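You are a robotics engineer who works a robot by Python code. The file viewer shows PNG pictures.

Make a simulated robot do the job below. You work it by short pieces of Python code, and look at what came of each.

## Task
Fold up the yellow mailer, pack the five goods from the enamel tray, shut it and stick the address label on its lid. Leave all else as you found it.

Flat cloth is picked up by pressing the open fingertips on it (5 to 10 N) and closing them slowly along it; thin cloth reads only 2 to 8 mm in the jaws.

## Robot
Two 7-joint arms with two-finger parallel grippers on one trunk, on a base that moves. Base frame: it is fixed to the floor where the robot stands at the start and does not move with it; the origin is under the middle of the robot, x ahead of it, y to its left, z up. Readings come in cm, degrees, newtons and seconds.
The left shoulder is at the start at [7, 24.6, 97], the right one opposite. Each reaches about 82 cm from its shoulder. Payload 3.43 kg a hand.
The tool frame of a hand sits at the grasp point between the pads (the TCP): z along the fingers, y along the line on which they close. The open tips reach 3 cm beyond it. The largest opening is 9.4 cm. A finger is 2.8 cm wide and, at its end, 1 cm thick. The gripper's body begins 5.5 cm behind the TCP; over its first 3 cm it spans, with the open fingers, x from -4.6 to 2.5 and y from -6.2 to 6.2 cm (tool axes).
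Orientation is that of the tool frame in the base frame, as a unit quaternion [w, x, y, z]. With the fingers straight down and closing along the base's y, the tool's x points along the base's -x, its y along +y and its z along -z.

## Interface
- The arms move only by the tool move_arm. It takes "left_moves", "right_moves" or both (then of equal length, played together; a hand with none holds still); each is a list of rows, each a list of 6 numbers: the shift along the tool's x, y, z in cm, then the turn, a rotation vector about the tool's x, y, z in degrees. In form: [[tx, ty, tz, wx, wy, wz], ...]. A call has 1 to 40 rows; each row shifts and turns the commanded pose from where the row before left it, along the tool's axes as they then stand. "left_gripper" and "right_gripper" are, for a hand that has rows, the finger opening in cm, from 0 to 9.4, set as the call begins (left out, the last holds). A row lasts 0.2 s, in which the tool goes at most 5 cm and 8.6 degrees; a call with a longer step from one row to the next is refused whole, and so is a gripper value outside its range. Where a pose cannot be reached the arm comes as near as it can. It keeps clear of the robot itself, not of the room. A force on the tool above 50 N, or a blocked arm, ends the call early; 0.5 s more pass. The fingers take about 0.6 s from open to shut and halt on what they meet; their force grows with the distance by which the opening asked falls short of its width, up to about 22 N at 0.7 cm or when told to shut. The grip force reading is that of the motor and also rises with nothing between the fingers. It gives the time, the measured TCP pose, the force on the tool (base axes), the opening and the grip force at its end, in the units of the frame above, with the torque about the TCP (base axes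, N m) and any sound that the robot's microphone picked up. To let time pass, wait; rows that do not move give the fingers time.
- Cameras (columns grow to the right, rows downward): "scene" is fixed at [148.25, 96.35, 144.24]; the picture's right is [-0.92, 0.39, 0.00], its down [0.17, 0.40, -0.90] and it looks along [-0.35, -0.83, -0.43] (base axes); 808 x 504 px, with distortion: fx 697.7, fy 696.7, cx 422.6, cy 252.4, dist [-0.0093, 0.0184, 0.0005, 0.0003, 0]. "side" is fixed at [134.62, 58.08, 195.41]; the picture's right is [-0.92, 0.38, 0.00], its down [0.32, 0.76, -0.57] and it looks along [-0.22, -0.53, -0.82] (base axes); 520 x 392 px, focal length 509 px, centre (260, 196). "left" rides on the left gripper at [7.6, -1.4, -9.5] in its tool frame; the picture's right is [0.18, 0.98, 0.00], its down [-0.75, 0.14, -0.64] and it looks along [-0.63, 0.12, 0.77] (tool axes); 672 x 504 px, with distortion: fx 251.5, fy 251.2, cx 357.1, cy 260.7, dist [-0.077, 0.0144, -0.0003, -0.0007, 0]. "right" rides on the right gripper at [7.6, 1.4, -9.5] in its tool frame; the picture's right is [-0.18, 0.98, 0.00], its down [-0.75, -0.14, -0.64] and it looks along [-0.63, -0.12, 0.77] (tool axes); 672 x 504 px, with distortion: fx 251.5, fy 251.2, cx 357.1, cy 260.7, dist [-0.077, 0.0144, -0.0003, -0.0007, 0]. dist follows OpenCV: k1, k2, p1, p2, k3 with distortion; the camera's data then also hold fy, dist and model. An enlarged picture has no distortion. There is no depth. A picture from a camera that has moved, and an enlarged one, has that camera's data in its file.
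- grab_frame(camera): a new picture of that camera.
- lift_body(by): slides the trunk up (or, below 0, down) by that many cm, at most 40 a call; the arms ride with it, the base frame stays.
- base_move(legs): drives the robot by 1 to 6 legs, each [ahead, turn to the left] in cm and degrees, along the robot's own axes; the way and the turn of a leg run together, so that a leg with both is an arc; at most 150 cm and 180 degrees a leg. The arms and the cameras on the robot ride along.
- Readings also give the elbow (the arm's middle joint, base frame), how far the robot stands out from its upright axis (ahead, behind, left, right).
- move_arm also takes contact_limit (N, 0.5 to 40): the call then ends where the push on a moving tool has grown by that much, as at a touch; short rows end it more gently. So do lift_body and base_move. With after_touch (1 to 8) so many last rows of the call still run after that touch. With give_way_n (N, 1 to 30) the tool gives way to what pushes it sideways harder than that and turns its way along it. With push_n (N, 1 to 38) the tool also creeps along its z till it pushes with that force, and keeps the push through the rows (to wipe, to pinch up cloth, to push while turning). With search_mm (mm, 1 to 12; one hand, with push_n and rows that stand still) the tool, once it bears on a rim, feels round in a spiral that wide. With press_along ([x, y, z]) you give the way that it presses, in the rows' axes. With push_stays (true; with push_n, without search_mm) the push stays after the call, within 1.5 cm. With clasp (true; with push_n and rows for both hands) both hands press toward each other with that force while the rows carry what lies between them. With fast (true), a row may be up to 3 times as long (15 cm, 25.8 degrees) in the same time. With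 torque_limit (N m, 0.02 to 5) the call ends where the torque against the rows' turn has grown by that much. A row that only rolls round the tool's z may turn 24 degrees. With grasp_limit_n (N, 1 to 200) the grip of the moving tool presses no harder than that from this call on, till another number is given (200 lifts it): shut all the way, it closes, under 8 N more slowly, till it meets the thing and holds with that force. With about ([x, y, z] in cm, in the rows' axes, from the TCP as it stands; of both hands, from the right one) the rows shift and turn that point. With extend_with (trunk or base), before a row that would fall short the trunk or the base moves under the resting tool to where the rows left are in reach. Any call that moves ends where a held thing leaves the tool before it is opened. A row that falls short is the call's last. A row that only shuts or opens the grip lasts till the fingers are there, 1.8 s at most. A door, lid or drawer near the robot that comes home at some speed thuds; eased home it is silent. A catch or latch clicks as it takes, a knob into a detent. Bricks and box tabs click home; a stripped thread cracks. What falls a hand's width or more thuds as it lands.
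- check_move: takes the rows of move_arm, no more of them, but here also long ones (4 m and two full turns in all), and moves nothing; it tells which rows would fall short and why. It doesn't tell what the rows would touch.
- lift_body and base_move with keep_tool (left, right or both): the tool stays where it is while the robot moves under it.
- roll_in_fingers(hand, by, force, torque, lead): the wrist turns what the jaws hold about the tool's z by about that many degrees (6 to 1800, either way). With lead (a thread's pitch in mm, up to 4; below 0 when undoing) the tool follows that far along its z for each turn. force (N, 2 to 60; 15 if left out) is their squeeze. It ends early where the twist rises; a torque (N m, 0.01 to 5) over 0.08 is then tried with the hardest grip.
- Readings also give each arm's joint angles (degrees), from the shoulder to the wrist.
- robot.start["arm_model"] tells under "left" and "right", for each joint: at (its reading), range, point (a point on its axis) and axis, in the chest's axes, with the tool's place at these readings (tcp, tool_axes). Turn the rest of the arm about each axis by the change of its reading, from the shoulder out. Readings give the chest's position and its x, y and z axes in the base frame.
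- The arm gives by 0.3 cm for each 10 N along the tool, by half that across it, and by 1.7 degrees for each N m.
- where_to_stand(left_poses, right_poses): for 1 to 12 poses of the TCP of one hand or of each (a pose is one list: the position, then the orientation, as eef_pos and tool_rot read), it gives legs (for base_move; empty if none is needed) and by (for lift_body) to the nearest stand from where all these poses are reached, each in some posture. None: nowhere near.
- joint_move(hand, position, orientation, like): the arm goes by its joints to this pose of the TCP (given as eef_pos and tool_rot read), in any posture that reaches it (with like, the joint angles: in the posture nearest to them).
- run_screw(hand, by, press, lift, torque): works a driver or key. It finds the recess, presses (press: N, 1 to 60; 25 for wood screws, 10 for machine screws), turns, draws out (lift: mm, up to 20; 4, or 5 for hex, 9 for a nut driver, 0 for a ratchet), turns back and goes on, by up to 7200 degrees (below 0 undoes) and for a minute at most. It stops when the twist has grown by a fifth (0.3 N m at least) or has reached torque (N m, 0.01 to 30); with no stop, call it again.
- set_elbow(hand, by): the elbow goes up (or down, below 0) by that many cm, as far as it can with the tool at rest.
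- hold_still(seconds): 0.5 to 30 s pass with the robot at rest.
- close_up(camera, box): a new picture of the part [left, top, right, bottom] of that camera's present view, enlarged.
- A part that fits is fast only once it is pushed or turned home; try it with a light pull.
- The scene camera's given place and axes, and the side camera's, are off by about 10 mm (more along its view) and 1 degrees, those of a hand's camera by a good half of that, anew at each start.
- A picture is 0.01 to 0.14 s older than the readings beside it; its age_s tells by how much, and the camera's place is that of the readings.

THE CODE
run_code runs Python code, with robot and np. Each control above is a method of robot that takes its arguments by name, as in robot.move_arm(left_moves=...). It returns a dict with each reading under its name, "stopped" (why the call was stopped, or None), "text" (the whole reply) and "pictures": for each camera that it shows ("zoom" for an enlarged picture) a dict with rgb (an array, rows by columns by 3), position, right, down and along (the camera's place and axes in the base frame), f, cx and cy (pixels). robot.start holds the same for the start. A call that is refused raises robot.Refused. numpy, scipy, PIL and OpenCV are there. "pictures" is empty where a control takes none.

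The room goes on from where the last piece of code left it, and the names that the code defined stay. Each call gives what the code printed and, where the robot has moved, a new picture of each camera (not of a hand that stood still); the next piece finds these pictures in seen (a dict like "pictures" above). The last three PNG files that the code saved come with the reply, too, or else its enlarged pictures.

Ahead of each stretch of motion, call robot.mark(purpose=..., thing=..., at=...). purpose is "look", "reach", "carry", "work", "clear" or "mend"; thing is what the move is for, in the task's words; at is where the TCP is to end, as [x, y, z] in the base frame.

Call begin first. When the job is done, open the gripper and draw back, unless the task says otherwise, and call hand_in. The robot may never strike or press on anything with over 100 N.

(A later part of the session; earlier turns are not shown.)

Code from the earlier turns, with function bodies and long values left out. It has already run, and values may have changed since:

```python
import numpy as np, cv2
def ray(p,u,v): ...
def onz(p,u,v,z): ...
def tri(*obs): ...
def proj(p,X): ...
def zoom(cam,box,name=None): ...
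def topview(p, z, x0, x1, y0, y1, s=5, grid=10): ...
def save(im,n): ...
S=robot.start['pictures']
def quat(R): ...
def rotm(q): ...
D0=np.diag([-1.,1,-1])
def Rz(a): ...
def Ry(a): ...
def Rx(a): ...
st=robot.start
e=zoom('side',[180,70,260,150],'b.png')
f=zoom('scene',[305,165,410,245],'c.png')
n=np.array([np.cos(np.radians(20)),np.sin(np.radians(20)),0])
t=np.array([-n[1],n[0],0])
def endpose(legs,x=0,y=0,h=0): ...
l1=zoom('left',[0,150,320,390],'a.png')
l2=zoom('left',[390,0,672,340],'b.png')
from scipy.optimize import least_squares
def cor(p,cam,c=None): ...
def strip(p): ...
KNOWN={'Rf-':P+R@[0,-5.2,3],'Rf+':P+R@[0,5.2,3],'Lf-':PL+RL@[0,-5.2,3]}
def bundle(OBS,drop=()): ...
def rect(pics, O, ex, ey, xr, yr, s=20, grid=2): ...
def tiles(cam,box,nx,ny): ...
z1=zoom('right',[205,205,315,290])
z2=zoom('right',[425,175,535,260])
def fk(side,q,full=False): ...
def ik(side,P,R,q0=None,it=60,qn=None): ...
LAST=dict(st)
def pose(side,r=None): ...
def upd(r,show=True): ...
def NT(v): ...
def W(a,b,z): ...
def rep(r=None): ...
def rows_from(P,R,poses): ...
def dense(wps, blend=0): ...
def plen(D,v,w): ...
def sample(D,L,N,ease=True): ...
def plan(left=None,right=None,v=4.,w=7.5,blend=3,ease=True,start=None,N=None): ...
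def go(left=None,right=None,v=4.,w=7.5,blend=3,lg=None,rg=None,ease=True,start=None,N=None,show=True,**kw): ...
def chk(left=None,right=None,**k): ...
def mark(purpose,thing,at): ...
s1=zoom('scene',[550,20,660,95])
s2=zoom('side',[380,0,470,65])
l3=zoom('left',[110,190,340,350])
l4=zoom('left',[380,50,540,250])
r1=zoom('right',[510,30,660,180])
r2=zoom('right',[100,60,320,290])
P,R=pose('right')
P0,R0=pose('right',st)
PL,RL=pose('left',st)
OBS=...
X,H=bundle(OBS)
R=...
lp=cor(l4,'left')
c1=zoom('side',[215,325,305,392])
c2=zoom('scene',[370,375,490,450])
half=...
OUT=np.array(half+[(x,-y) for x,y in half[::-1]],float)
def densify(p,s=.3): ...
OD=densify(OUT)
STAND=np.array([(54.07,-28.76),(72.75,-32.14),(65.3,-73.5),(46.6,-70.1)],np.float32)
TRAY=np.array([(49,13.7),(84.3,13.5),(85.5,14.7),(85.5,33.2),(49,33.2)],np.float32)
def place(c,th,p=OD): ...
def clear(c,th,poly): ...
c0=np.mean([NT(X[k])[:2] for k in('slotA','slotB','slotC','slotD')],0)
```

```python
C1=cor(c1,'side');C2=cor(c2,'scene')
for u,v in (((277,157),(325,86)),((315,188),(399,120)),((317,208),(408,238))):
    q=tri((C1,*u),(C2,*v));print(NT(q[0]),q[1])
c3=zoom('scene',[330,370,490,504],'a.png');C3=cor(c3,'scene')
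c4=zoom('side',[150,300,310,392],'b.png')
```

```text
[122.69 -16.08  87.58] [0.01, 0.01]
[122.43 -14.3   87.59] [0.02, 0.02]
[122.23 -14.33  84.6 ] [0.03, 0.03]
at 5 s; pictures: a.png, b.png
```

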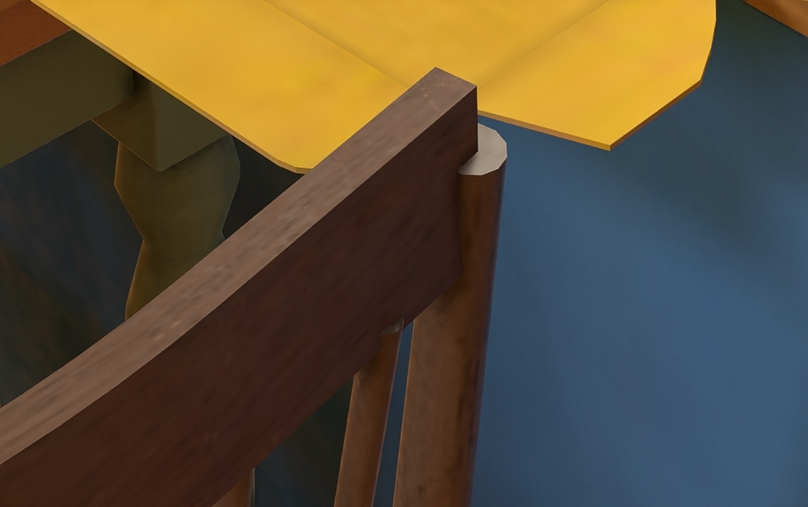

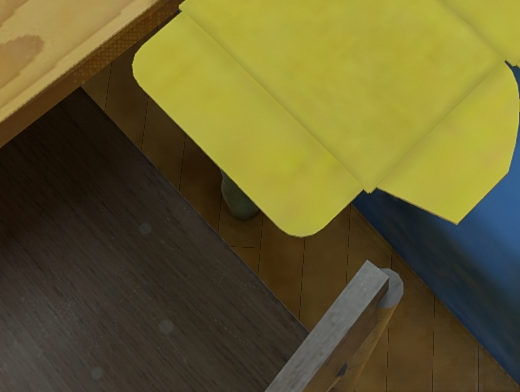

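```python
from scipy import ndimage as ndi
import heapq
# signed distance map of obstacles in (n,t)
res_=.1;n0,t0=30,-90
mp=np.zeros((1200,1400),np.uint8)
def px(p): return np.round(np.stack([(np.array(p)[...,1]-t0)/res_,(np.array(p)[...,0]-n0)/res_],-1)).astype(np.int32)
cv2.fillPoly(mp,[px(STAND)],1);cv2.fillPoly(mp,[px(TRAY)],1);cv2.circle(mp,tuple(int(v) for v in px([122.3,-14.9])),15,1,-1)
cv2.fillPoly(mp,[px([(122.5,-16.7),(122.3,-14),(149,-9),(149,-13)])],1)
SD=(ndi.distance_transform_edt(mp==0)-ndi.distance_transform_edt(mp==1))*res_
def clr(c,th,p=OD):
    q=px(place(np.array(c),th,p));return SD[q[:,1].clip(0,1199),q[:,0].clip(0,1399)].min()
ns=np.arange(76,93,.5);ts=np.arange(-40,-8,.5);hs=np.arange(-24,50,2.)
G=np.zeros((len(ns),len(ts),len(hs)))
for k,h_ in enumerate(hs):
    q=px(place(np.zeros(2),h_)+[n0,t0])
    for i,a_ in enumerate(ns):
        G[i,:,k]=SD[(q[None,:,1]+int(round((a_-n0)/res_))).clip(0,1199),(q[None,:,0]+np.round((ts-t0)/res_).astype(int)[:,None]).clip(0,1399)].min(1)
s0=(np.argmin(abs(ns-89.2)),np.argmin(abs(ts+32.6)),np.argmin(abs(hs-2)));g0=(np.argmin(abs(ns-79.5)),np.argmin(abs(ts+15)),np.argmin(abs(hs-40)))
for thr in np.arange(2,-2,-.1):
    lb,_=ndi.label(G>thr,np.ones((3,3,3)))
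    if lb[s0] and lb[s0]==lb[g0]:print('best clearance',thr);break
for j in range(14,len(ts),3):
    print('t',ts[j],' '.join('%d:%.1f/%.1f'%(hs[k],ns[G[:,j,k].argmax()],G[:,j,k].max()) for k in range(4,len(hs),3)))
```

```text
best clearance 0.49999999999999867
t -33.0 -16:92.5/4.1 -10:92.5/5.0 -4:91.0/3.9 2:91.0/3.9 8:92.5/2.1 14:88.5/0.7 20:89.0/0.7 26:89.5/0.4 32:90.0/-0.1 38:90.5/-0.7 44:91.0/-1.2
t -31.5 -16:92.5/3.8 -10:91.5/4.0 -4:90.5/3.3 2:91.0/3.6 8:88.5/1.2 14:88.0/0.5 20:88.5/0.6 26:89.0/0.4 32:89.0/-0.1 38:89.0/-0.7 44:90.5/-0.9
t -30.0 -16:92.5/3.6 -10:91.0/3.0 -4:90.5/3.0 2:91.5/2.4 8:87.5/0.6 14:87.5/0.5 20:88.0/0.6 26:88.0/0.3 32:88.5/-0.1 38:88.5/-0.5 44:90.5/-0.1
t -28.5 -16:92.5/3.3 -10:90.5/2.3 -4:90.5/2.6 2:88.0/1.1 8:87.0/0.2 14:87.0/0.4 20:87.5/0.5 26:87.5/0.4 32:87.5/-0.1 38:88.0/-0.1 44:90.5/1.0
t -27.0 -16:92.0/2.1 -10:90.5/1.7 -4:90.0/2.5 2:87.5/0.2 8:86.5/-0.1 14:87.0/0.4 20:87.0/0.5 26:86.5/0.3 32:86.5/0.1 38:87.5/0.5 44:90.5/2.0
t -25.5 -16:91.0/1.2 -10:90.0/1.5 -4:89.0/1.4 2:86.5/-0.3 8:86.5/0.1 14:86.5/0.5 20:86.5/0.5 26:86.0/0.5 32:86.0/0.4 38:88.0/1.5 44:89.5/2.3
t -24.0 -16:90.5/0.5 -10:90.0/1.3 -4:88.5/-0.1 2:86.5/-0.7 8:86.0/-0.1 14:86.0/0.5 20:85.5/0.5 26:85.5/0.3 32:86.0/0.9 38:88.0/2.7 44:88.5/2.6
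t -22.5 -16:90.5/0.3 -10:90.0/1.1 -4:87.0/-0.8 2:86.0/-0.7 8:86.0/0.1 14:85.5/0.4 20:85.0/0.5 26:85.0/0.7 32:86.0/1.6 38:88.0/3.3 44:87.5/3.0
t -21.0 -16:91.0/0.1 -10:89.5/0.2 -4:86.5/-1.2 2:86.0/-0.6 8:86.0/0.1 14:85.5/0.4 20:84.5/0.6 26:84.5/1.1 32:86.0/2.8 38:87.0/3.8 44:87.0/3.6
t -19.5 -16:90.5/0.4 -10:88.0/-0.9 -4:88.0/-1.3 2:86.0/-0.5 8:85.5/0.1 14:85.0/0.5 20:84.0/0.6 26:84.5/1.7 32:86.5/3.8 38:86.0/3.9 44:86.5/4.3
t -18.0 -16:90.0/0.3 -10:88.0/-1.3 -4:86.0/-1.2 2:86.0/-0.4 8:85.5/0.1 14:84.5/0.5 20:84.0/1.1 26:84.5/2.4 32:86.0/4.4 38:85.5/4.4 44:86.5/5.1
t -16.5 -16:86.0/0.4 -10:85.0/-0.7 -4:86.0/-0.8 2:86.0/-0.5 8:85.0/0.2 14:84.0/0.4 20:84.0/1.6 26:85.0/3.5 32:85.5/4.5 38:85.0/5.0 44:86.0/6.1
t -15.0 -16:85.5/-0.2 -10:84.0/0.6 -4:85.5/-0.3 2:85.5/0.1 8:85.0/0.2 14:84.0/0.7 20:84.0/2.0 26:83.0/2.4 32:83.0/3.0 38:83.0/4.1 44:86.0/5.3
t -13.5 -16:85.5/-0.7 -10:84.5/0.5 -4:82.5/0.7 2:85.0/0.3 8:84.0/0.5 14:83.0/0.4 20:89.5/1.1 26:80.5/0.9 32:80.0/1.6 38:80.5/2.6 44:85.5/3.8
t -12.0 -16:85.5/-0.7 -10:86.5/-1.1 -4:80.5/-0.9 2:83.5/-0.6 8:85.0/-0.7 14:88.5/-0.3 20:90.5/0.1 26:90.5/-0.4 32:92.5/0.2 38:80.0/1.1 44:84.5/2.3
t -10.5 -16:86.0/-0.7 -10:87.0/-1.3 -4:91.0/-1.4 2:92.0/-1.4 8:91.0/-1.4 14:91.5/-1.0 20:91.5/-1.0 26:92.5/-0.9 32:92.5/-1.1 38:79.0/-0.5 44:83.0/0.8
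t -9.0 -16:86.0/-0.3 -10:90.0/-1.3 -4:90.5/-1.3 2:92.5/-1.5 8:92.5/-2.4 14:92.5/-2.1 20:92.5/-2.0 26:92.5/-2.1 32:92.5/-2.3 38:78.0/-2.0 44:82.0/-0.8
at 5 s; pictures: none, as the robot has not moved
```

```python
mark('reach','yellow mailer',W(71.5,25,116.5))
r=upd(robot.base_move(legs=[[19,20]]))
print(r['robot x, y, heading'],NT(r['chest position']),NT(r['left_elbow']),NT(r['right_elbow']))
```

```text
t 7.7 stopped: None
  L NT [ 70.71  24.82 116.7 ] F [0.15 1.01 0.4 ] w 9.36 g 0.1 q [160, 5, -1, 88, 21, -86, 23]
  R NT [ 76.46 -29.46 114.25] F [-0.37  0.45  0.3 ] w 9.37 g 0.1 q [163, -15, -12, 105, 47, -37, -20]
[19.01, 3.12, 19.7] [ 18.43  -3.45 116.98] [ 38.08  23.62 143.07] [ 36.48 -21.12 142.98]
at 8 s; pictures: scene, right, left, side
```

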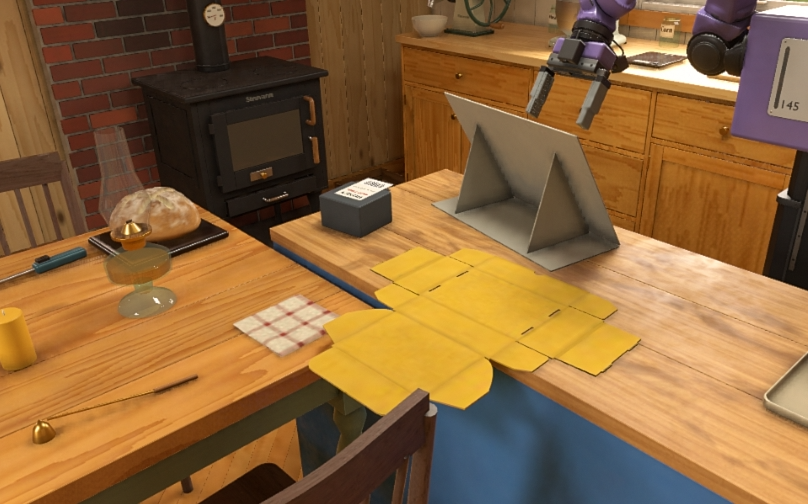

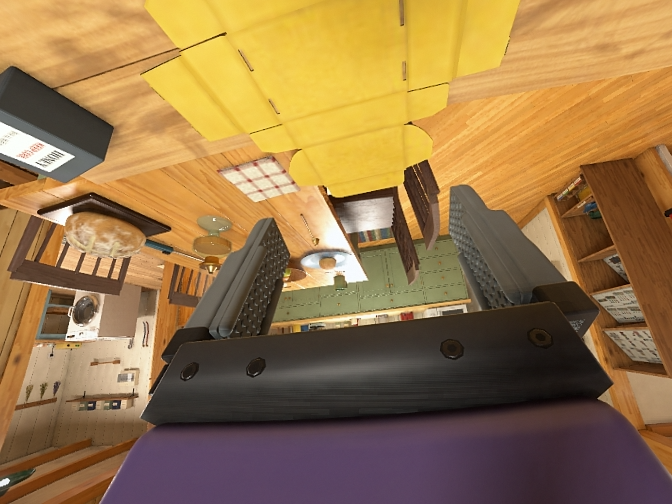

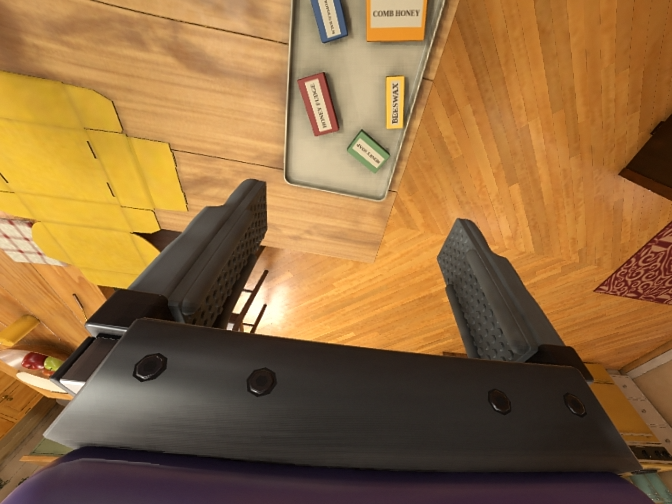

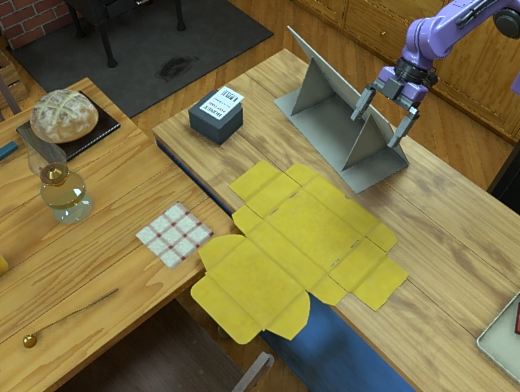

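```python
s3=zoom('scene',[515,70,615,135]);s4=zoom('side',[335,95,425,160]);save(np.hstack([s3['rgb'][:392],s4['rgb']]),'a.png')
r3=zoom('right',[130,0,330,170]);r4=zoom('right',[340,10,540,200]);save(np.hstack([r3['rgb'],r4['rgb']]),'b.png')
l5=zoom('left',[20,70,220,290]);l6=zoom('left',[270,0,450,200]);save(np.hstack([l5['rgb'],l6['rgb']]),'c.png')
P,R=pose('right')
for s in(-1,1):
  for xx in(-1.4,1.4): print(s,xx,proj(cor(s3,'scene'),P+R@[xx,s*4.685,3]),proj(cor(s4,'side'),P+R@[xx,s*4.685,3])+[808,0])
for k in('Rtip1','Rtip2','slotA','slotB','dustR','hingeR'):print(k,proj(cor(r3,'right'),X[k]))
for k in('Ltip2','slotD','dustL','hingeL'):print(k,proj(cor(r4,'right'),X[k])+[672,0])
for k in('Ltip1','Ltip2','slotC','slotD','hingeL'):print(k,proj(cor(l5,'left'),X[k]))
for k in('tray','fudge'):print(k,proj(cor(l6,'left'),X[k])+[672,0])
```

```text
-1 -1.4 [[127.78 324.54]] [[914.86 158.75]]
-1 1.4 [[192.21 371.45]] [[949.88 155.5 ]]
1 -1.4 [[480.16 403.83]] [[1106.88  299.75]]
1 1.4 [[541.67 451.85]] [[1139.4   293.63]]
Rtip1 [[ 80.24 213.8 ]]
Rtip2 [[289.16 416.48]]
slotA [[382.97 185.69]]
slotB [[465.56 324.69]]
dustR [[539.87 547.69]]
hingeR [[539.06 446.7 ]]
Ltip2 [[1155.09  155.33]]
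slotD [[909.46 180.27]]
dustL [[970.41 400.95]]
hingeL [[910.5  315.21]]
Ltip1 [[412.23 183.74]]
Ltip2 [[460.26 330.3 ]]
slotC [[225.72 189.19]]
slotD [[276.16 280.59]]
hingeL [[327.89 374.28]]
tray [[832.8  461.01]]
fudge [[856.55 206.91]]
at 8 s; pictures: a.png, b.png, c.png
```

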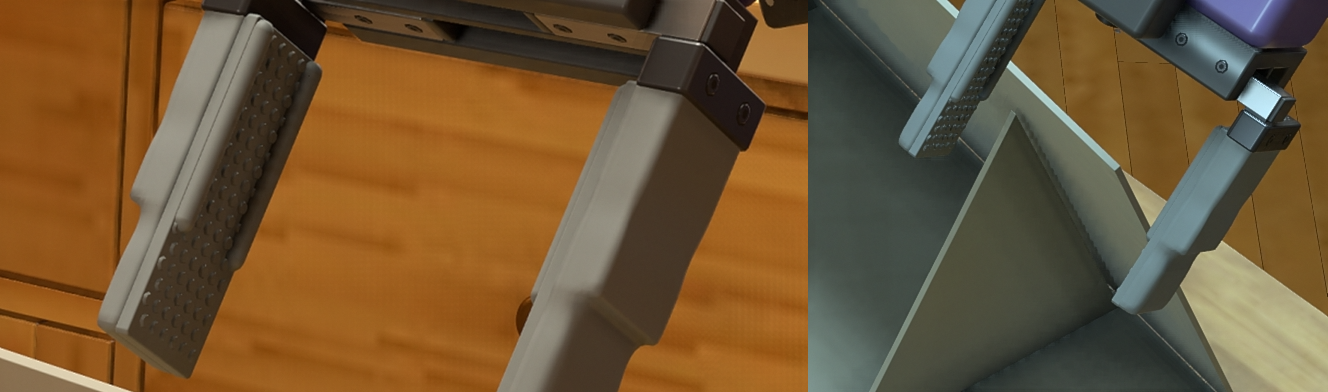

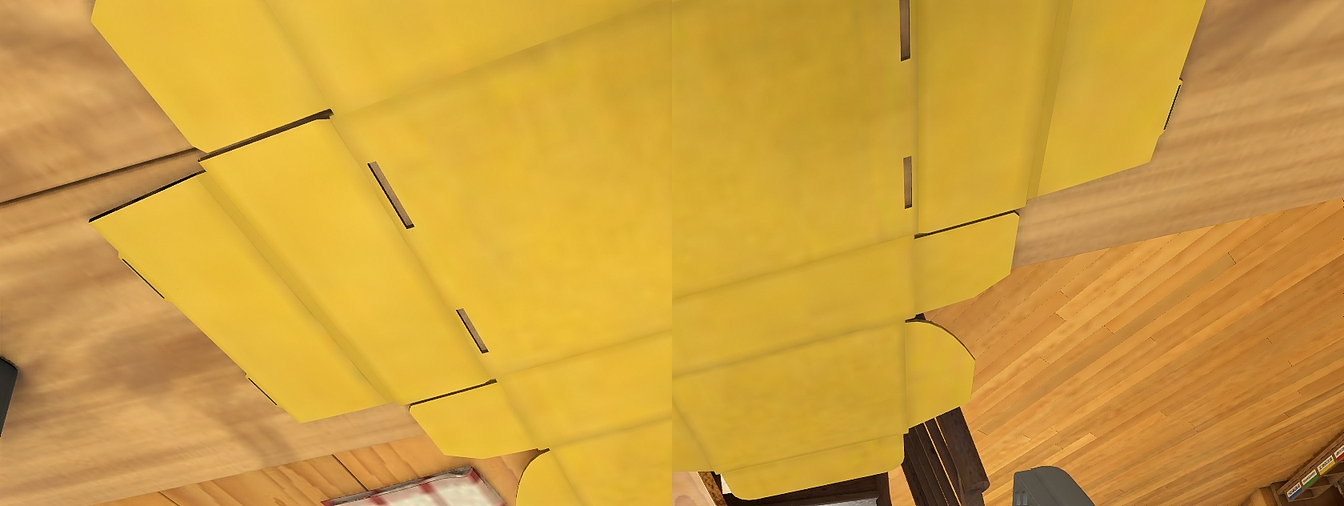

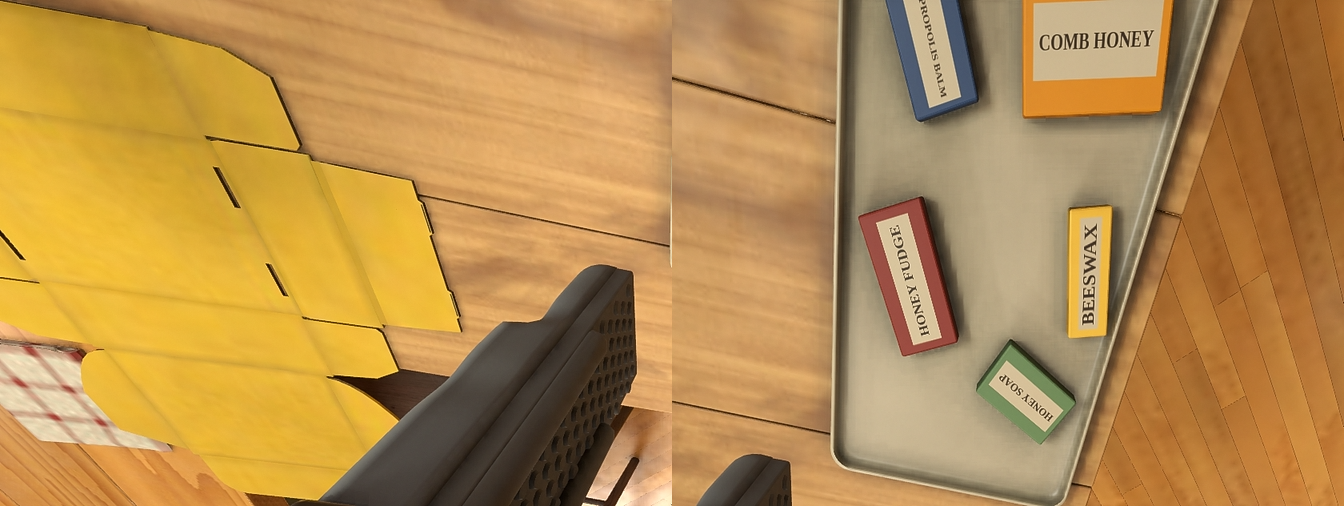

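```python
P,R=pose('right')
KNOWN.update({'d1':P+R@[-1.4,-4.685,3],'d2':P+R@[1.4,-4.685,3]})
OBS+=[('d1','scene',strip(s3),126,333),('d2','scene',strip(s3),189,379),('d1','side',strip(s4),914-808,158),('d2','side',strip(s4),950-808,154),
('Rtip1','right',strip(r3),90,221),('Rtip2','right',strip(r3),299,423),('slotA','right',strip(r3),391,196),('slotB','right',strip(r3),472,331),('hingeR','right',strip(r3),546,450),('earRtip','right',strip(r3),91,22),
('Ltip2','right',strip(r4),1152-672,162),('slotD','right',strip(r4),908-672,184),('dustL','right',strip(r4),970-672,404),('hingeL','right',strip(r4),909-672,320),
('Ltip1','left',strip(l5),412,181),('Ltip2','left',strip(l5),460,332),('slotC','left',strip(l5),226,188),('slotD','left',strip(l5),277,281),('hingeL','left',strip(l5),329,376),('tray','left',strip(l6),835-672,461),('fudge','left',strip(l6),859-672,214)]
X,H=bundle(OBS)
for k in('Ltip1','Ltip2','slotA','slotB','slotC','slotD','backL','baseL','topL','tray','counterNR'):print(k,X[k],NT(X[k]))
sl=np.array([NT(X[k])[:2] for k in('slotA','slotB','slotC','slotD')]);c0=sl.mean(0);dv=(sl[2]+sl[3]-sl[0]-sl[1]);th0=np.degrees(np.arctan2(-dv[0],dv[1]));print(c0,th0,np.linalg.norm(dv)/4)
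print(NT(tri((cor(c1,'side'),317,208),(cor(c2,'scene'),408,238))[0]))
def BF(c,th,z=80.0):
    Rb=Rz(20+th);O=W(c[0],c[1],z);return O,Rb
def inB(B,p,R=None):
    q=B[0]+B[1]@np.array(p,float);return q if R is None else (q,B[1]@R)
def toB(B,P): return B[1].T@(np.array(P)-B[0])
# best centre for each (theta,t)
path=[]
for th,tt in ((6,-33.2),(10,-33.3),(14,-32.8),(17,-31.5),(19,-29),(19,-26),(21,-23.3),(26,-21),(32,-18.3),(37,-16.2),(40,-15)):
    nn=np.arange(79,90,.1);cl=np.array([clr((x,tt),th) for x in nn]);print(th,tt,nn[cl.argmax()].round(1),cl.max().round(2),'ok from',nn[cl>min(cl.max()-.05,1.5)].min().round(1))
```

```text
Lf- scene [-0.88 -8.56]
Ltip2 right [-0.69  4.45]
b1 right [ 1.43 -6.53]
b2 right [4.34 3.51]
b3 right [-2.03 -3.59]
b4 right [-2.88  9.79]
c3 left [-8.41 -2.19]
c4 left [-7.12  0.81]
d1 scene [ 0.71 -4.12]
d2 scene [ 2.14 -3.71]
fudge left [-0.19 -4.63]
scene [-0.26 -0.46  0.2  -0.78 -0.31  1.39]
side [ 0.27 -0.47  0.21 -0.74 -0.12 -0.05]
left [-0.03 -0.03  1.4  -0.05  0.26 -0.96]
right [-0.39  0.02  0.9   0.61 -0.3  -0.06]
plane 80.10263849156875 sd 0.11109788407538128
Ltip1 [79.18 21.22 80.  ] [81.66 -7.14 80.  ]
Ltip2 [91.66 26.35 80.08] [95.14 -6.59 80.08]
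slotA [ 95.61 -11.39  80.21] [ 85.94 -43.41  80.21]
slotB [102.8   -8.46  80.18] [ 93.71 -43.11  80.18]
slotC [87.45  8.39 80.12] [ 85.04 -22.03  80.12]
slotD [94.76 11.4  80.12] [ 92.94 -21.69  80.12]
backL [79.46 -5.23 80.09] [ 72.87 -32.09  80.09]
baseL [60.71 -8.48 80.07] [ 54.15 -28.73  80.07]
topL [ 75.21  -5.84 106.42] [ 68.67 -31.21 106.42]
tray [74.37 41.83 81.52] [84.19 13.87 81.52]
counterNR [ 72.83 -68.02  79.9 ] [ 45.18 -88.83  79.9 ]
[ 89.41 -32.56] 2.230926001106515 10.705292598332086
[122.45 -14.19  84.8 ]
6 -33.2 89.9 2.61 ok from 88.8
10 -33.3 89.2 1.7 ok from 89.1
14 -32.8 88.4 0.71 ok from 88.4
17 -31.5 88.2 0.67 ok from 88.2
19 -29 87.5 0.63 ok from 87.5
19 -26 86.5 0.67 ok from 86.5
21 -23.3 85.4 0.63 ok from 85.4
26 -21 84.6 1.24 ok from 84.6
32 -18.3 86.2 4.36 ok from 82.9
37 -16.2 85.0 5.02 ok from 80.7
40 -15 83.0 4.5 ok from 79.1
at 8 s; pictures: none, as the robot has not moved
```

```python
def TR(yaw,tilt=0,roll=0): return Rz(yaw)@Ry(-tilt)@Rx(roll)@D0
def tcp(p,R,loc): return np.array(p,float)-R@np.array(loc,float)
Rd=TR(-34,35)
def dragpose(c,th,dz=0):
    p,R=inB(BF(c,th,80.08),[-3.5,19.5,dz],Rd);return tcp(p,R,[1.4,0,3]),R
DP=[((89.3,-33),8),((88.55,-32.8),14),((88.3,-31.5),17),((87.6,-29),19),((86.6,-26),19),((85.5,-23.3),21),((84.7,-21),26),((82.9,-18.3),32),((80.7,-16.2),37),((79.3,-15),40)]
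wp=[dragpose(c0,th0,6),dragpose(c0,th0,0.8)]
r=robot.check_move(**plan(left=wp+[dragpose(c0,th0)]+[dragpose(*d_) for d_ in DP],blend=0,v=5,w=8.5));print(r['text'])
if 'short' not in r['text']:
    mark('reach','yellow mailer',dragpose(c0,th0)[0])
    go(left=wp)
    r=go(left=[dragpose(c0,th0,-0.6)],v=.3,ease=False,contact_limit=4)
    P,R=pose('left');print('tip z',(P+R@[1.4,0,3])[2]);print(r['text'][:300])
```

```text
every row is in reach
t 11.3 stopped: None
  L NT [ 84.78 -13.35  84.17] F [ 0.91 -0.12  0.  ] w 9.36 g 0.0 q [96, -22, 21, 43, -27, -23, 20]
  R NT [ 76.62 -29.46 114.05] F [-0.29 -0.21  0.3 ] w 9.37 g 0.1 q [163, -15, -12, 105, 47, -37, -20]
t 12.9 stopped: stopped in row 5 (left hand): the force on the tool changed by as much as was asked; the commanded pose now lies on the row's line, as far along as the tool got
  L NT [ 84.78 -12.76  83.58] F [0.35 0.09 0.4 ] w 9.36 g 0.1 q [95, -22, 21, 43, -27, -23, 20]
  R NT [ 76.63 -29.45 114.01] F [-1.47 -0.53 -0.1 ] w 9.37 g 0.0 q [163, -15, -12, 105, 47, -37, -20]
tip z 80.31589569360396
time: 12.9
left_eef_pos: [84.03, 17.01, 83.58]
left_tool_rot: [0.296, 0.098, 0.95, -0.032]
left_ft_force: [0.3, 0.2, 0.4]
left_wrist_torque: [0.05, -0.02, -0.02]
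left_gripper_width: 9.36
left_grasp_force: 0.1
left_joint angles: [95.2, -21.8, 20.6, 43.4, -27.4, -22.7, 19.9]
left_elbow: [45.91, 27.05,
at 13 s; pictures: scene, left, side
```

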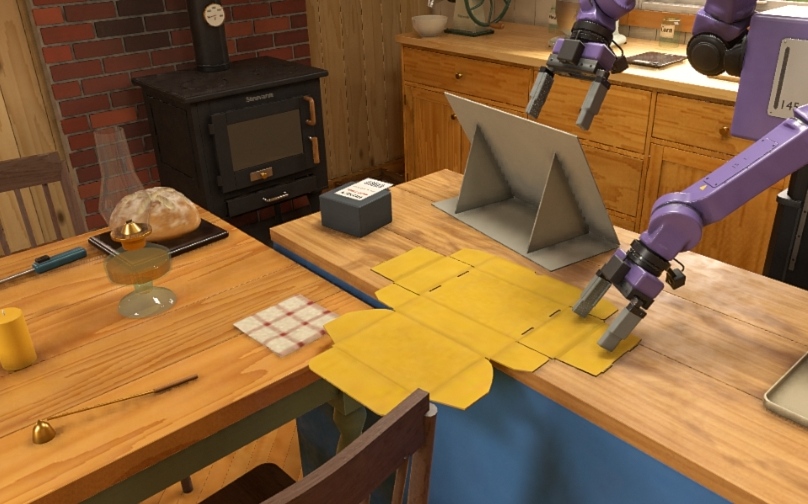

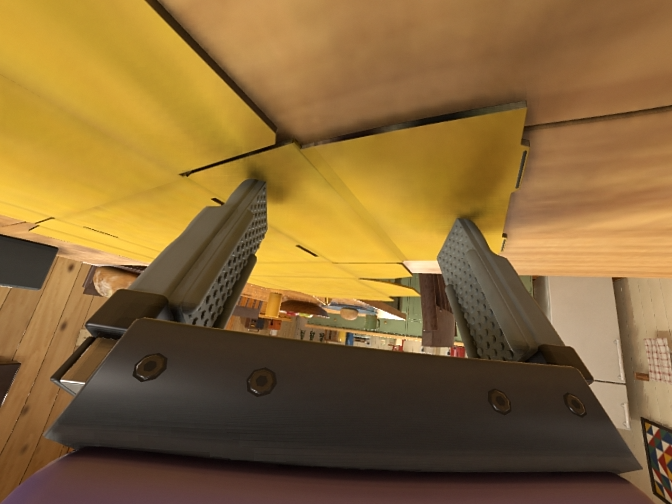

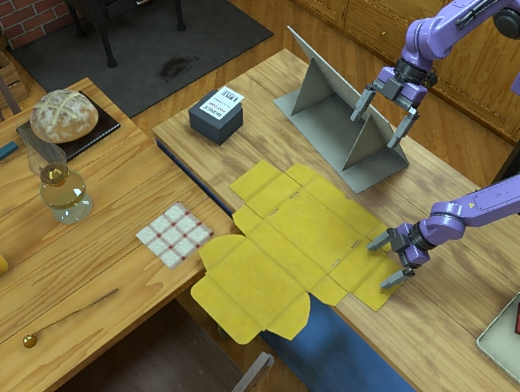

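```python
P,R=pose('left');B0=BF(c0,th0,80.08);hp=toB(B0,P);hR=B0[1].T@R
def dpose(c,th): return inB(BF(c,th,80.08),hp,hR)
def outline(p,c,th,z=80.1,col=(255,0,0)):
    q=place(np.array(c),th,OUT);uv=proj(p,[W(a_,b_,z) for a_,b_ in q]);im=np.ascontiguousarray(p['rgb']).copy()
    cv2.polylines(im,[np.round(uv*16).astype(np.int32)],True,col,1,cv2.LINE_AA,4);return im
mark('carry','yellow mailer',dpose(*DP[-1])[0])
dn=[float(v) for v in R.T@[0,0,-1]]
a_=plan(left=[dpose(*d_) for d_ in DP[:3]],v=.9,w=2.2,blend=.5)
a_['left_moves']=[[0]*6]*4+a_['left_moves']
r=upd(robot.move_arm(**a_,push_n=9,press_along=dn,push_stays=True));print(r['text'][:200]);print(NT(dpose(*DP[2])[0]),r['left_wrist_torque'])
q=cor(zoom('side',[185,150,440,365]),'side');save(cv2.resize(outline(q,*DP[2]),None,fx=2,fy=2),'a.png')
```

```text
t 15.9 stopped: None
  L NT [ 79.03 -13.76  83.63] F [ 3.44 -2.53  8.9 ] w 9.35 g 0.0 q [105, -25, 25, 63, -75, -26, 87]
  R NT [ 76.44 -29.42 114.11] F [-0.21 -0.56 -0.3 ] w 9.37 g 0.1 q [163, -15, -12, 105, 47, -37, -20]
time: 15.9
left_eef_pos: [78.97, 14.1, 83.63]
left_tool_rot: [0.305, -0.026, 0.952, 0.008]
left_ft_force: [4.1, -1.2, 8.9]
left_still pressing with: 9
left_wrist_torque: [0.09, -0.19, -0.1]
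left_gripp
[ 78.78 -13.53  83.58] [0.09, -0.19, -0.1]
at 16 s; pictures: scene, left, side, a.png
```

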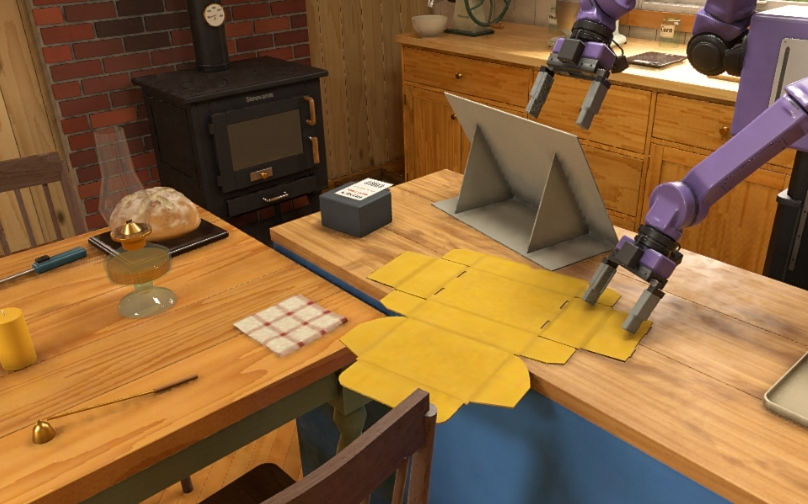

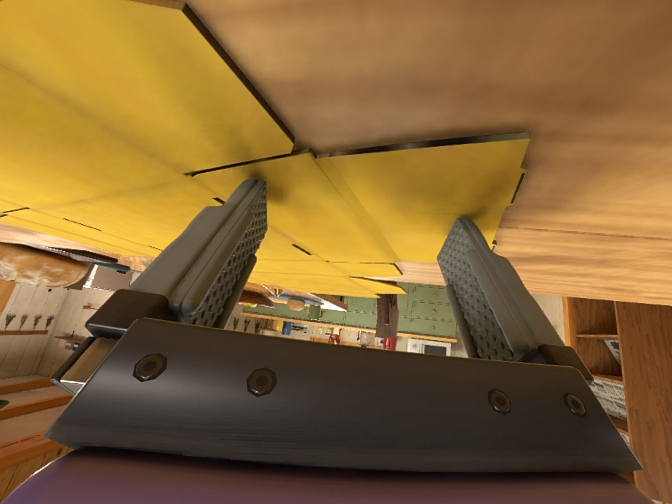

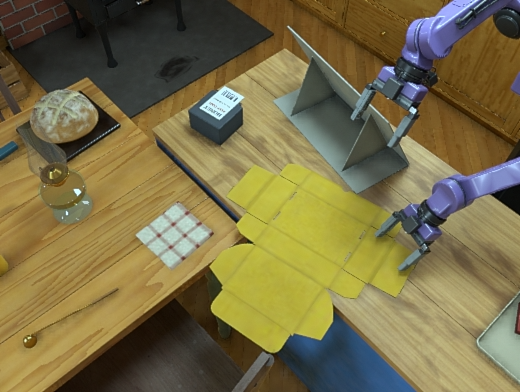

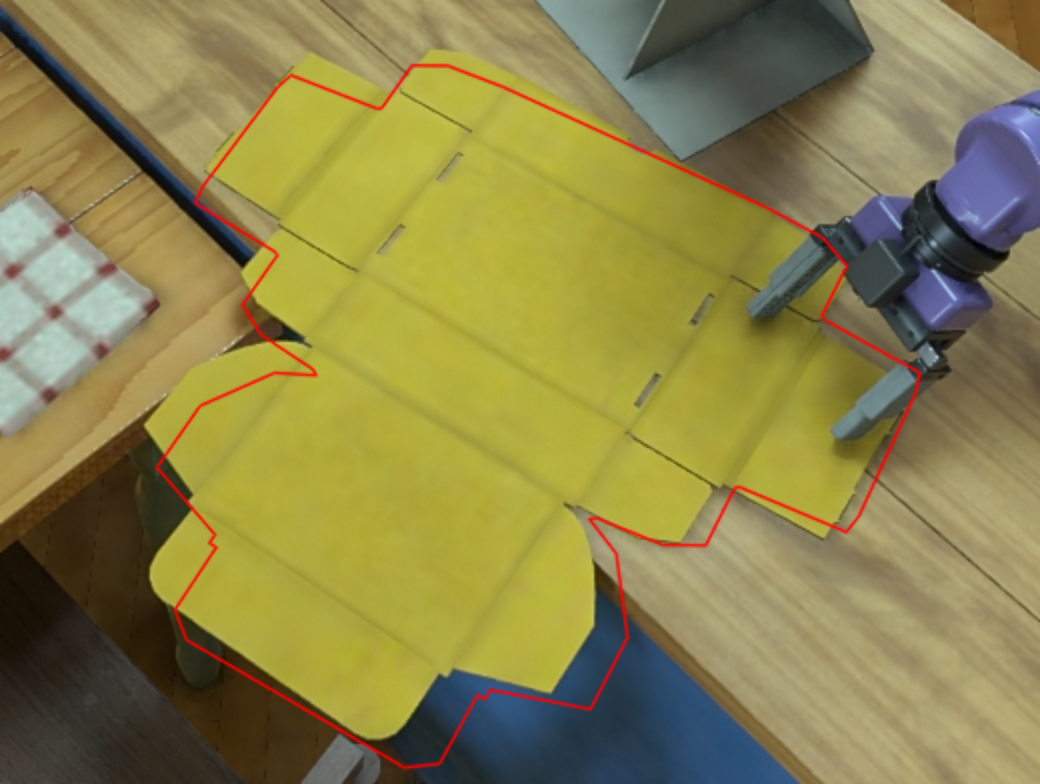

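```python
def fitpose(obs,z=80.1):
    # obs: list of (pic,u,v,(x,y) in blank frame)
    A=np.array([NT(onz(p,u,v,z))[:2] for p,u,v,_ in obs]);Bp=np.array([o[3] for o in obs],float)
    a0=A-A.mean(0);b0=Bp-Bp.mean(0);th=np.degrees(np.arctan2((b0[:,0]*a0[:,1]-b0[:,1]*a0[:,0]).sum(),(a0*b0).sum()))
    c=A.mean(0)-Rz(th)[:2,:2]@Bp.mean(0);print('pose',c,round(th,2),'res',np.abs(place(c,th,Bp)-A).max().round(2));return c,th
SL=[(-3.92,-10.71),(3.92,-10.71),(-3.92,10.71),(3.92,10.71)]
c,th=fitpose([(q,u/2,v/2,s) for (u,v),s in zip([(450,167),(391,240),(702,310),(647,390)],SL)]);print(clr(c,th))
z_=zoom('side',[335,170,390,212]);z2_=zoom('scene',[510,245,595,298]);save(np.hstack([z_['rgb'],z2_['rgb'][:392]]),'a.png')
print(NT(onz(cor(q,'side'),680/2,160/2,80.1)),NT(onz(q,680/2,160/2,80.1)),LAST['chest position'])
```

```text
pose [ 87.74 -32.13] 12.4 res 0.04
0.30000000000000004
[ 74.2  -31.18  80.1 ] [ 72.96 -32.19  80.1 ] [18.55, 3.16, 116.91]
at 16 s; pictures: a.png
```

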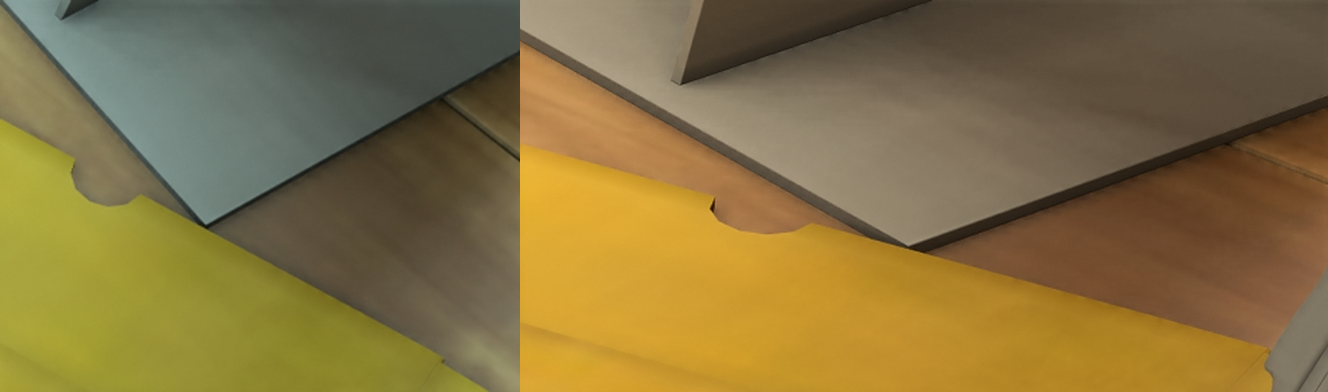

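```python
def ymask(im):
    hsv=cv2.cvtColor(im,cv2.COLOR_RGB2HSV).astype(int);r_,g_,b_=[im[...,i].astype(float) for i in range(3)]
    return (hsv[...,1]>165)&(g_>0.82*r_)&(hsv[...,2]>90)&(hsv[...,0]<36)
def autofit(c,th,pts2=OD[::2],z=80.1,show=None):
    uv=proj(cor(S['side'],'side'),[W(a_,b_,z) for a_,b_ in place(np.array(c),th,pts2)]);lo=uv.min(0)-10;hi=uv.max(0)+10
    p=cor(zoom('side',[max(lo[0],0),max(lo[1],0),min(hi[0],520),min(hi[1],392)]),'side');m=ymask(p['rgb']);m=ndi.binary_closing(m,iterations=2)
    sd=ndi.distance_transform_edt(~m)-ndi.distance_transform_edt(m);sd=sd-np.sign(sd)*.5
    def res(x):
        q=place(x[:2],x[2],pts2);uv=proj(p,q[:,:1]*n+q[:,1:]*t+[0,0,z]);return ndi.map_coordinates(sd,[uv[:,1],uv[:,0]],order=1,mode='nearest')
    x=np.array([c[0],c[1],th],float)
    for fs in(8,3,1):x=least_squares(res,x,loss='cauchy',f_scale=fs,diff_step=1e-4).x
    print('fit',x,'inliers %.2f'%(np.abs(res(x))<1.5).mean())
    if show:save(cv2.resize(outline(p,x[:2],x[2]),None,fx=2,fy=2),show)
    return x[:2],x[2]
def gaps(c,th):
    for nm,pt in(('stand',(72.95,-32.15)),('post',(122.5,-14.8))):
        print('  ',nm,Rz(th)[:2,:2].T@(np.array(pt)-c),end='')
    print()
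c,th=autofit(c,th);gaps(c,th)
def slide(c,th,tg,extra=0,f=14,v=1.2):
    P,R=pose('left');B=BF(c,th,80.08);hp=toB(B,P);hR=B[1].T@R
    wp=[inB(BF(*g_,80.08),hp,hR) for g_ in tg];wp=[(p,Rz(extra*(i+1)/len(wp))@r_) for i,(p,r_) in enumerate(wp)]
    a_=plan(left=wp,v=v,w=2.5,blend=.5)
    r=upd(robot.move_arm(**a_,push_n=f,press_along=[float(x) for x in R.T@[0,0,-1]],push_stays=True));print(r['left_wrist_torque'])
    c,th=autofit(*tg[-1],show='a.png');gaps(c,th);return c,th
c,th=slide(c,th,[((88.5,-32),15),((88.0,-30.2),18.5)],extra=1.2)
```

```text
fit [ 87.85 -32.46  12.63] inliers 0.44
   stand [-14.47   3.56]   post [37.67  9.65]
t 17.3 stopped: None
  L NT [ 77.24 -12.61  83.61] F [ 4.79 -2.91 13.8 ] w 9.39 g 0.0 q [107, -25, 27, 69, -82, -32, 103]
  R NT [ 76.45 -29.39 114.12] F [ 0.34 -0.23 -0.1 ] w 9.37 g 0.1 q [163, -15, -12, 105, 47, -37, -20]
[0.02, -0.27, -0.2]
fit [ 87.87 -30.55  17.47] inliers 0.37
   stand [-14.72   2.96]   post [37.76  4.63]
at 17 s; pictures: scene, left, side, a.png
```

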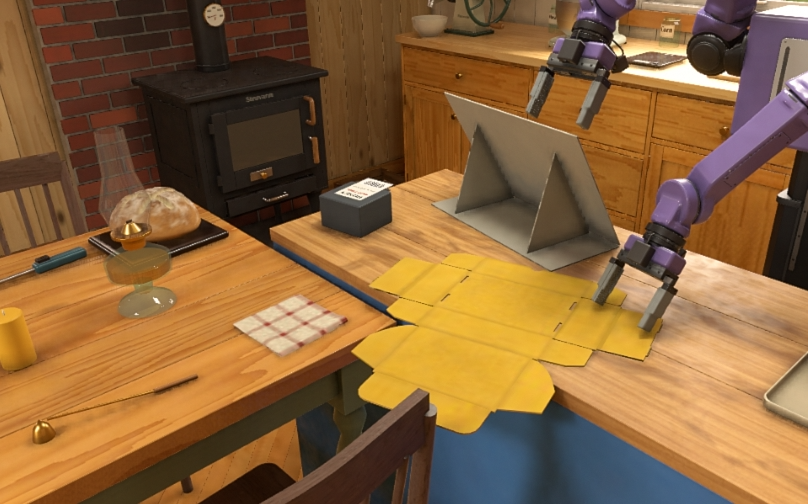

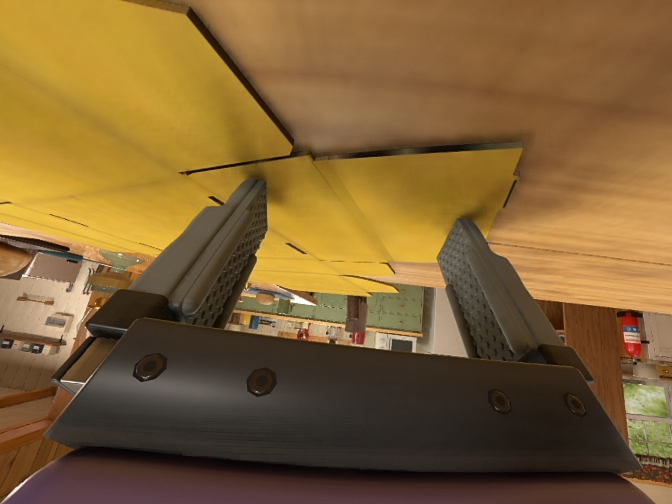

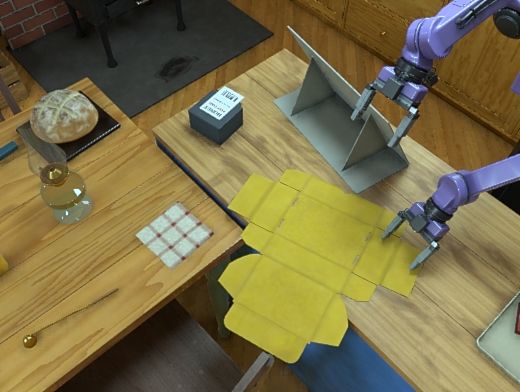

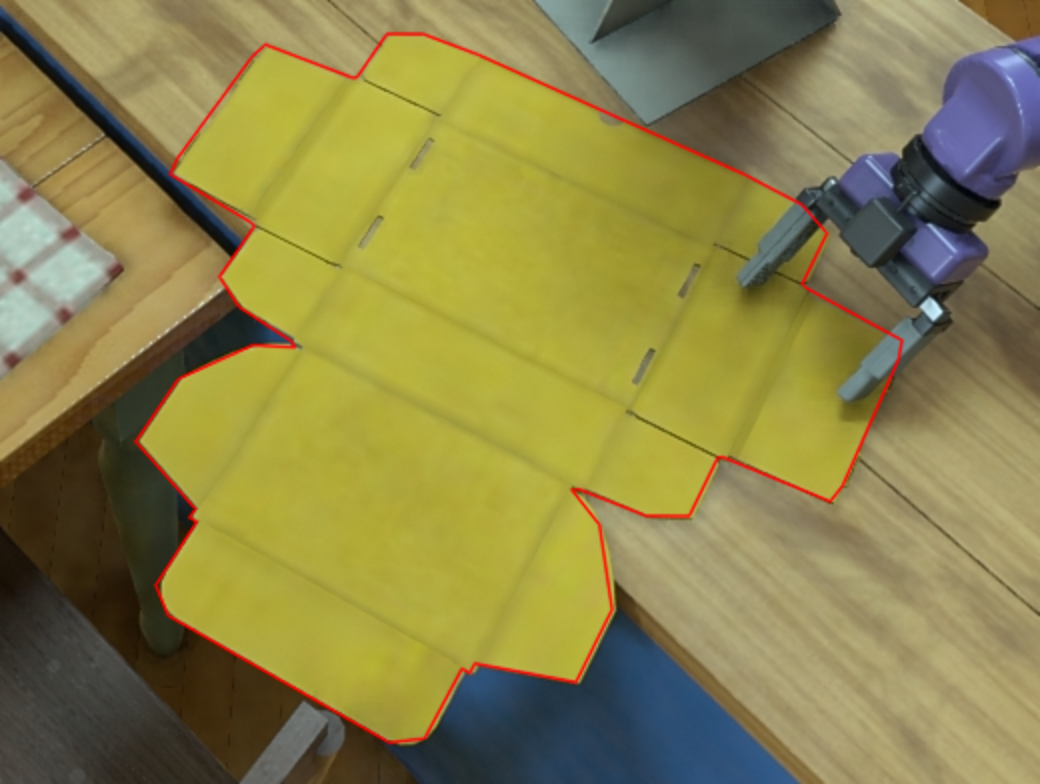

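```python
z_=zoom('side',[245,335,295,372]);z2_=zoom('scene',[395,380,480,440]);save(np.hstack([z_['rgb'],z2_['rgb'][:392]]),'a.png')
z3=zoom('right',[390,130,500,215],'b.png')
```

```text
at 17 s; pictures: a.png, b.png
```

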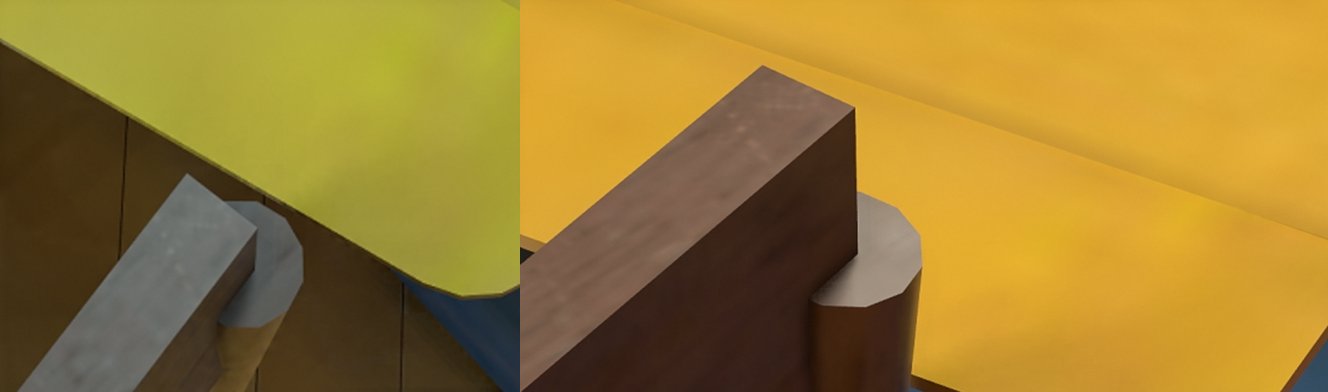

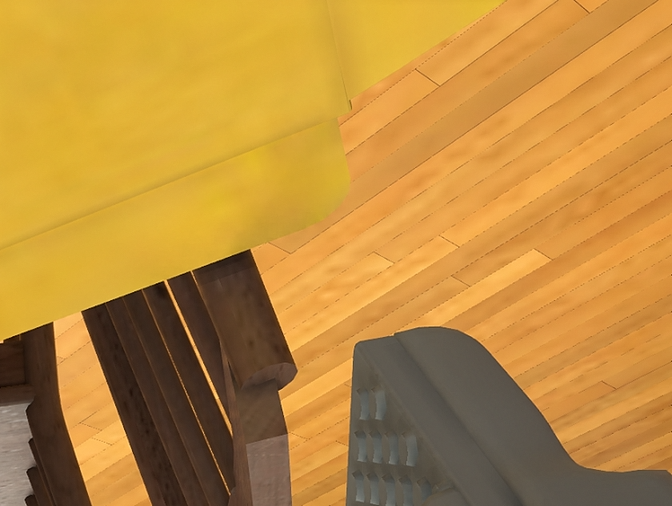

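```python
c,th=slide(c,th,[((87.9,-29),18.5),((86.6,-24.5),20)],extra=1.0,v=1.5)
```

```text
t 18.6 stopped: stopped in row 4 (right hand): the arm was blocked; the commanded pose is now the measured one
  L NT [ 76.46 -10.4   83.5 ] F [-1.38 -1.73  3.3 ] w 9.39 g 0.0 q [112, -25, 25, 75, -86, -29, 112]
  R NT [ 76.54 -29.54 114.24] F [-0.23  0.83  0.3 ] w 9.37 g 0.1 q [163, -15, -12, 105, 47, -37, -20]
[-0.03, 0.02, -0.05]
fit [ 87.41 -28.42  18.43] inliers 0.36
   stand [-14.9    1.04]   post [37.59  1.83]
at 19 s; pictures: scene, left, side, a.png
```

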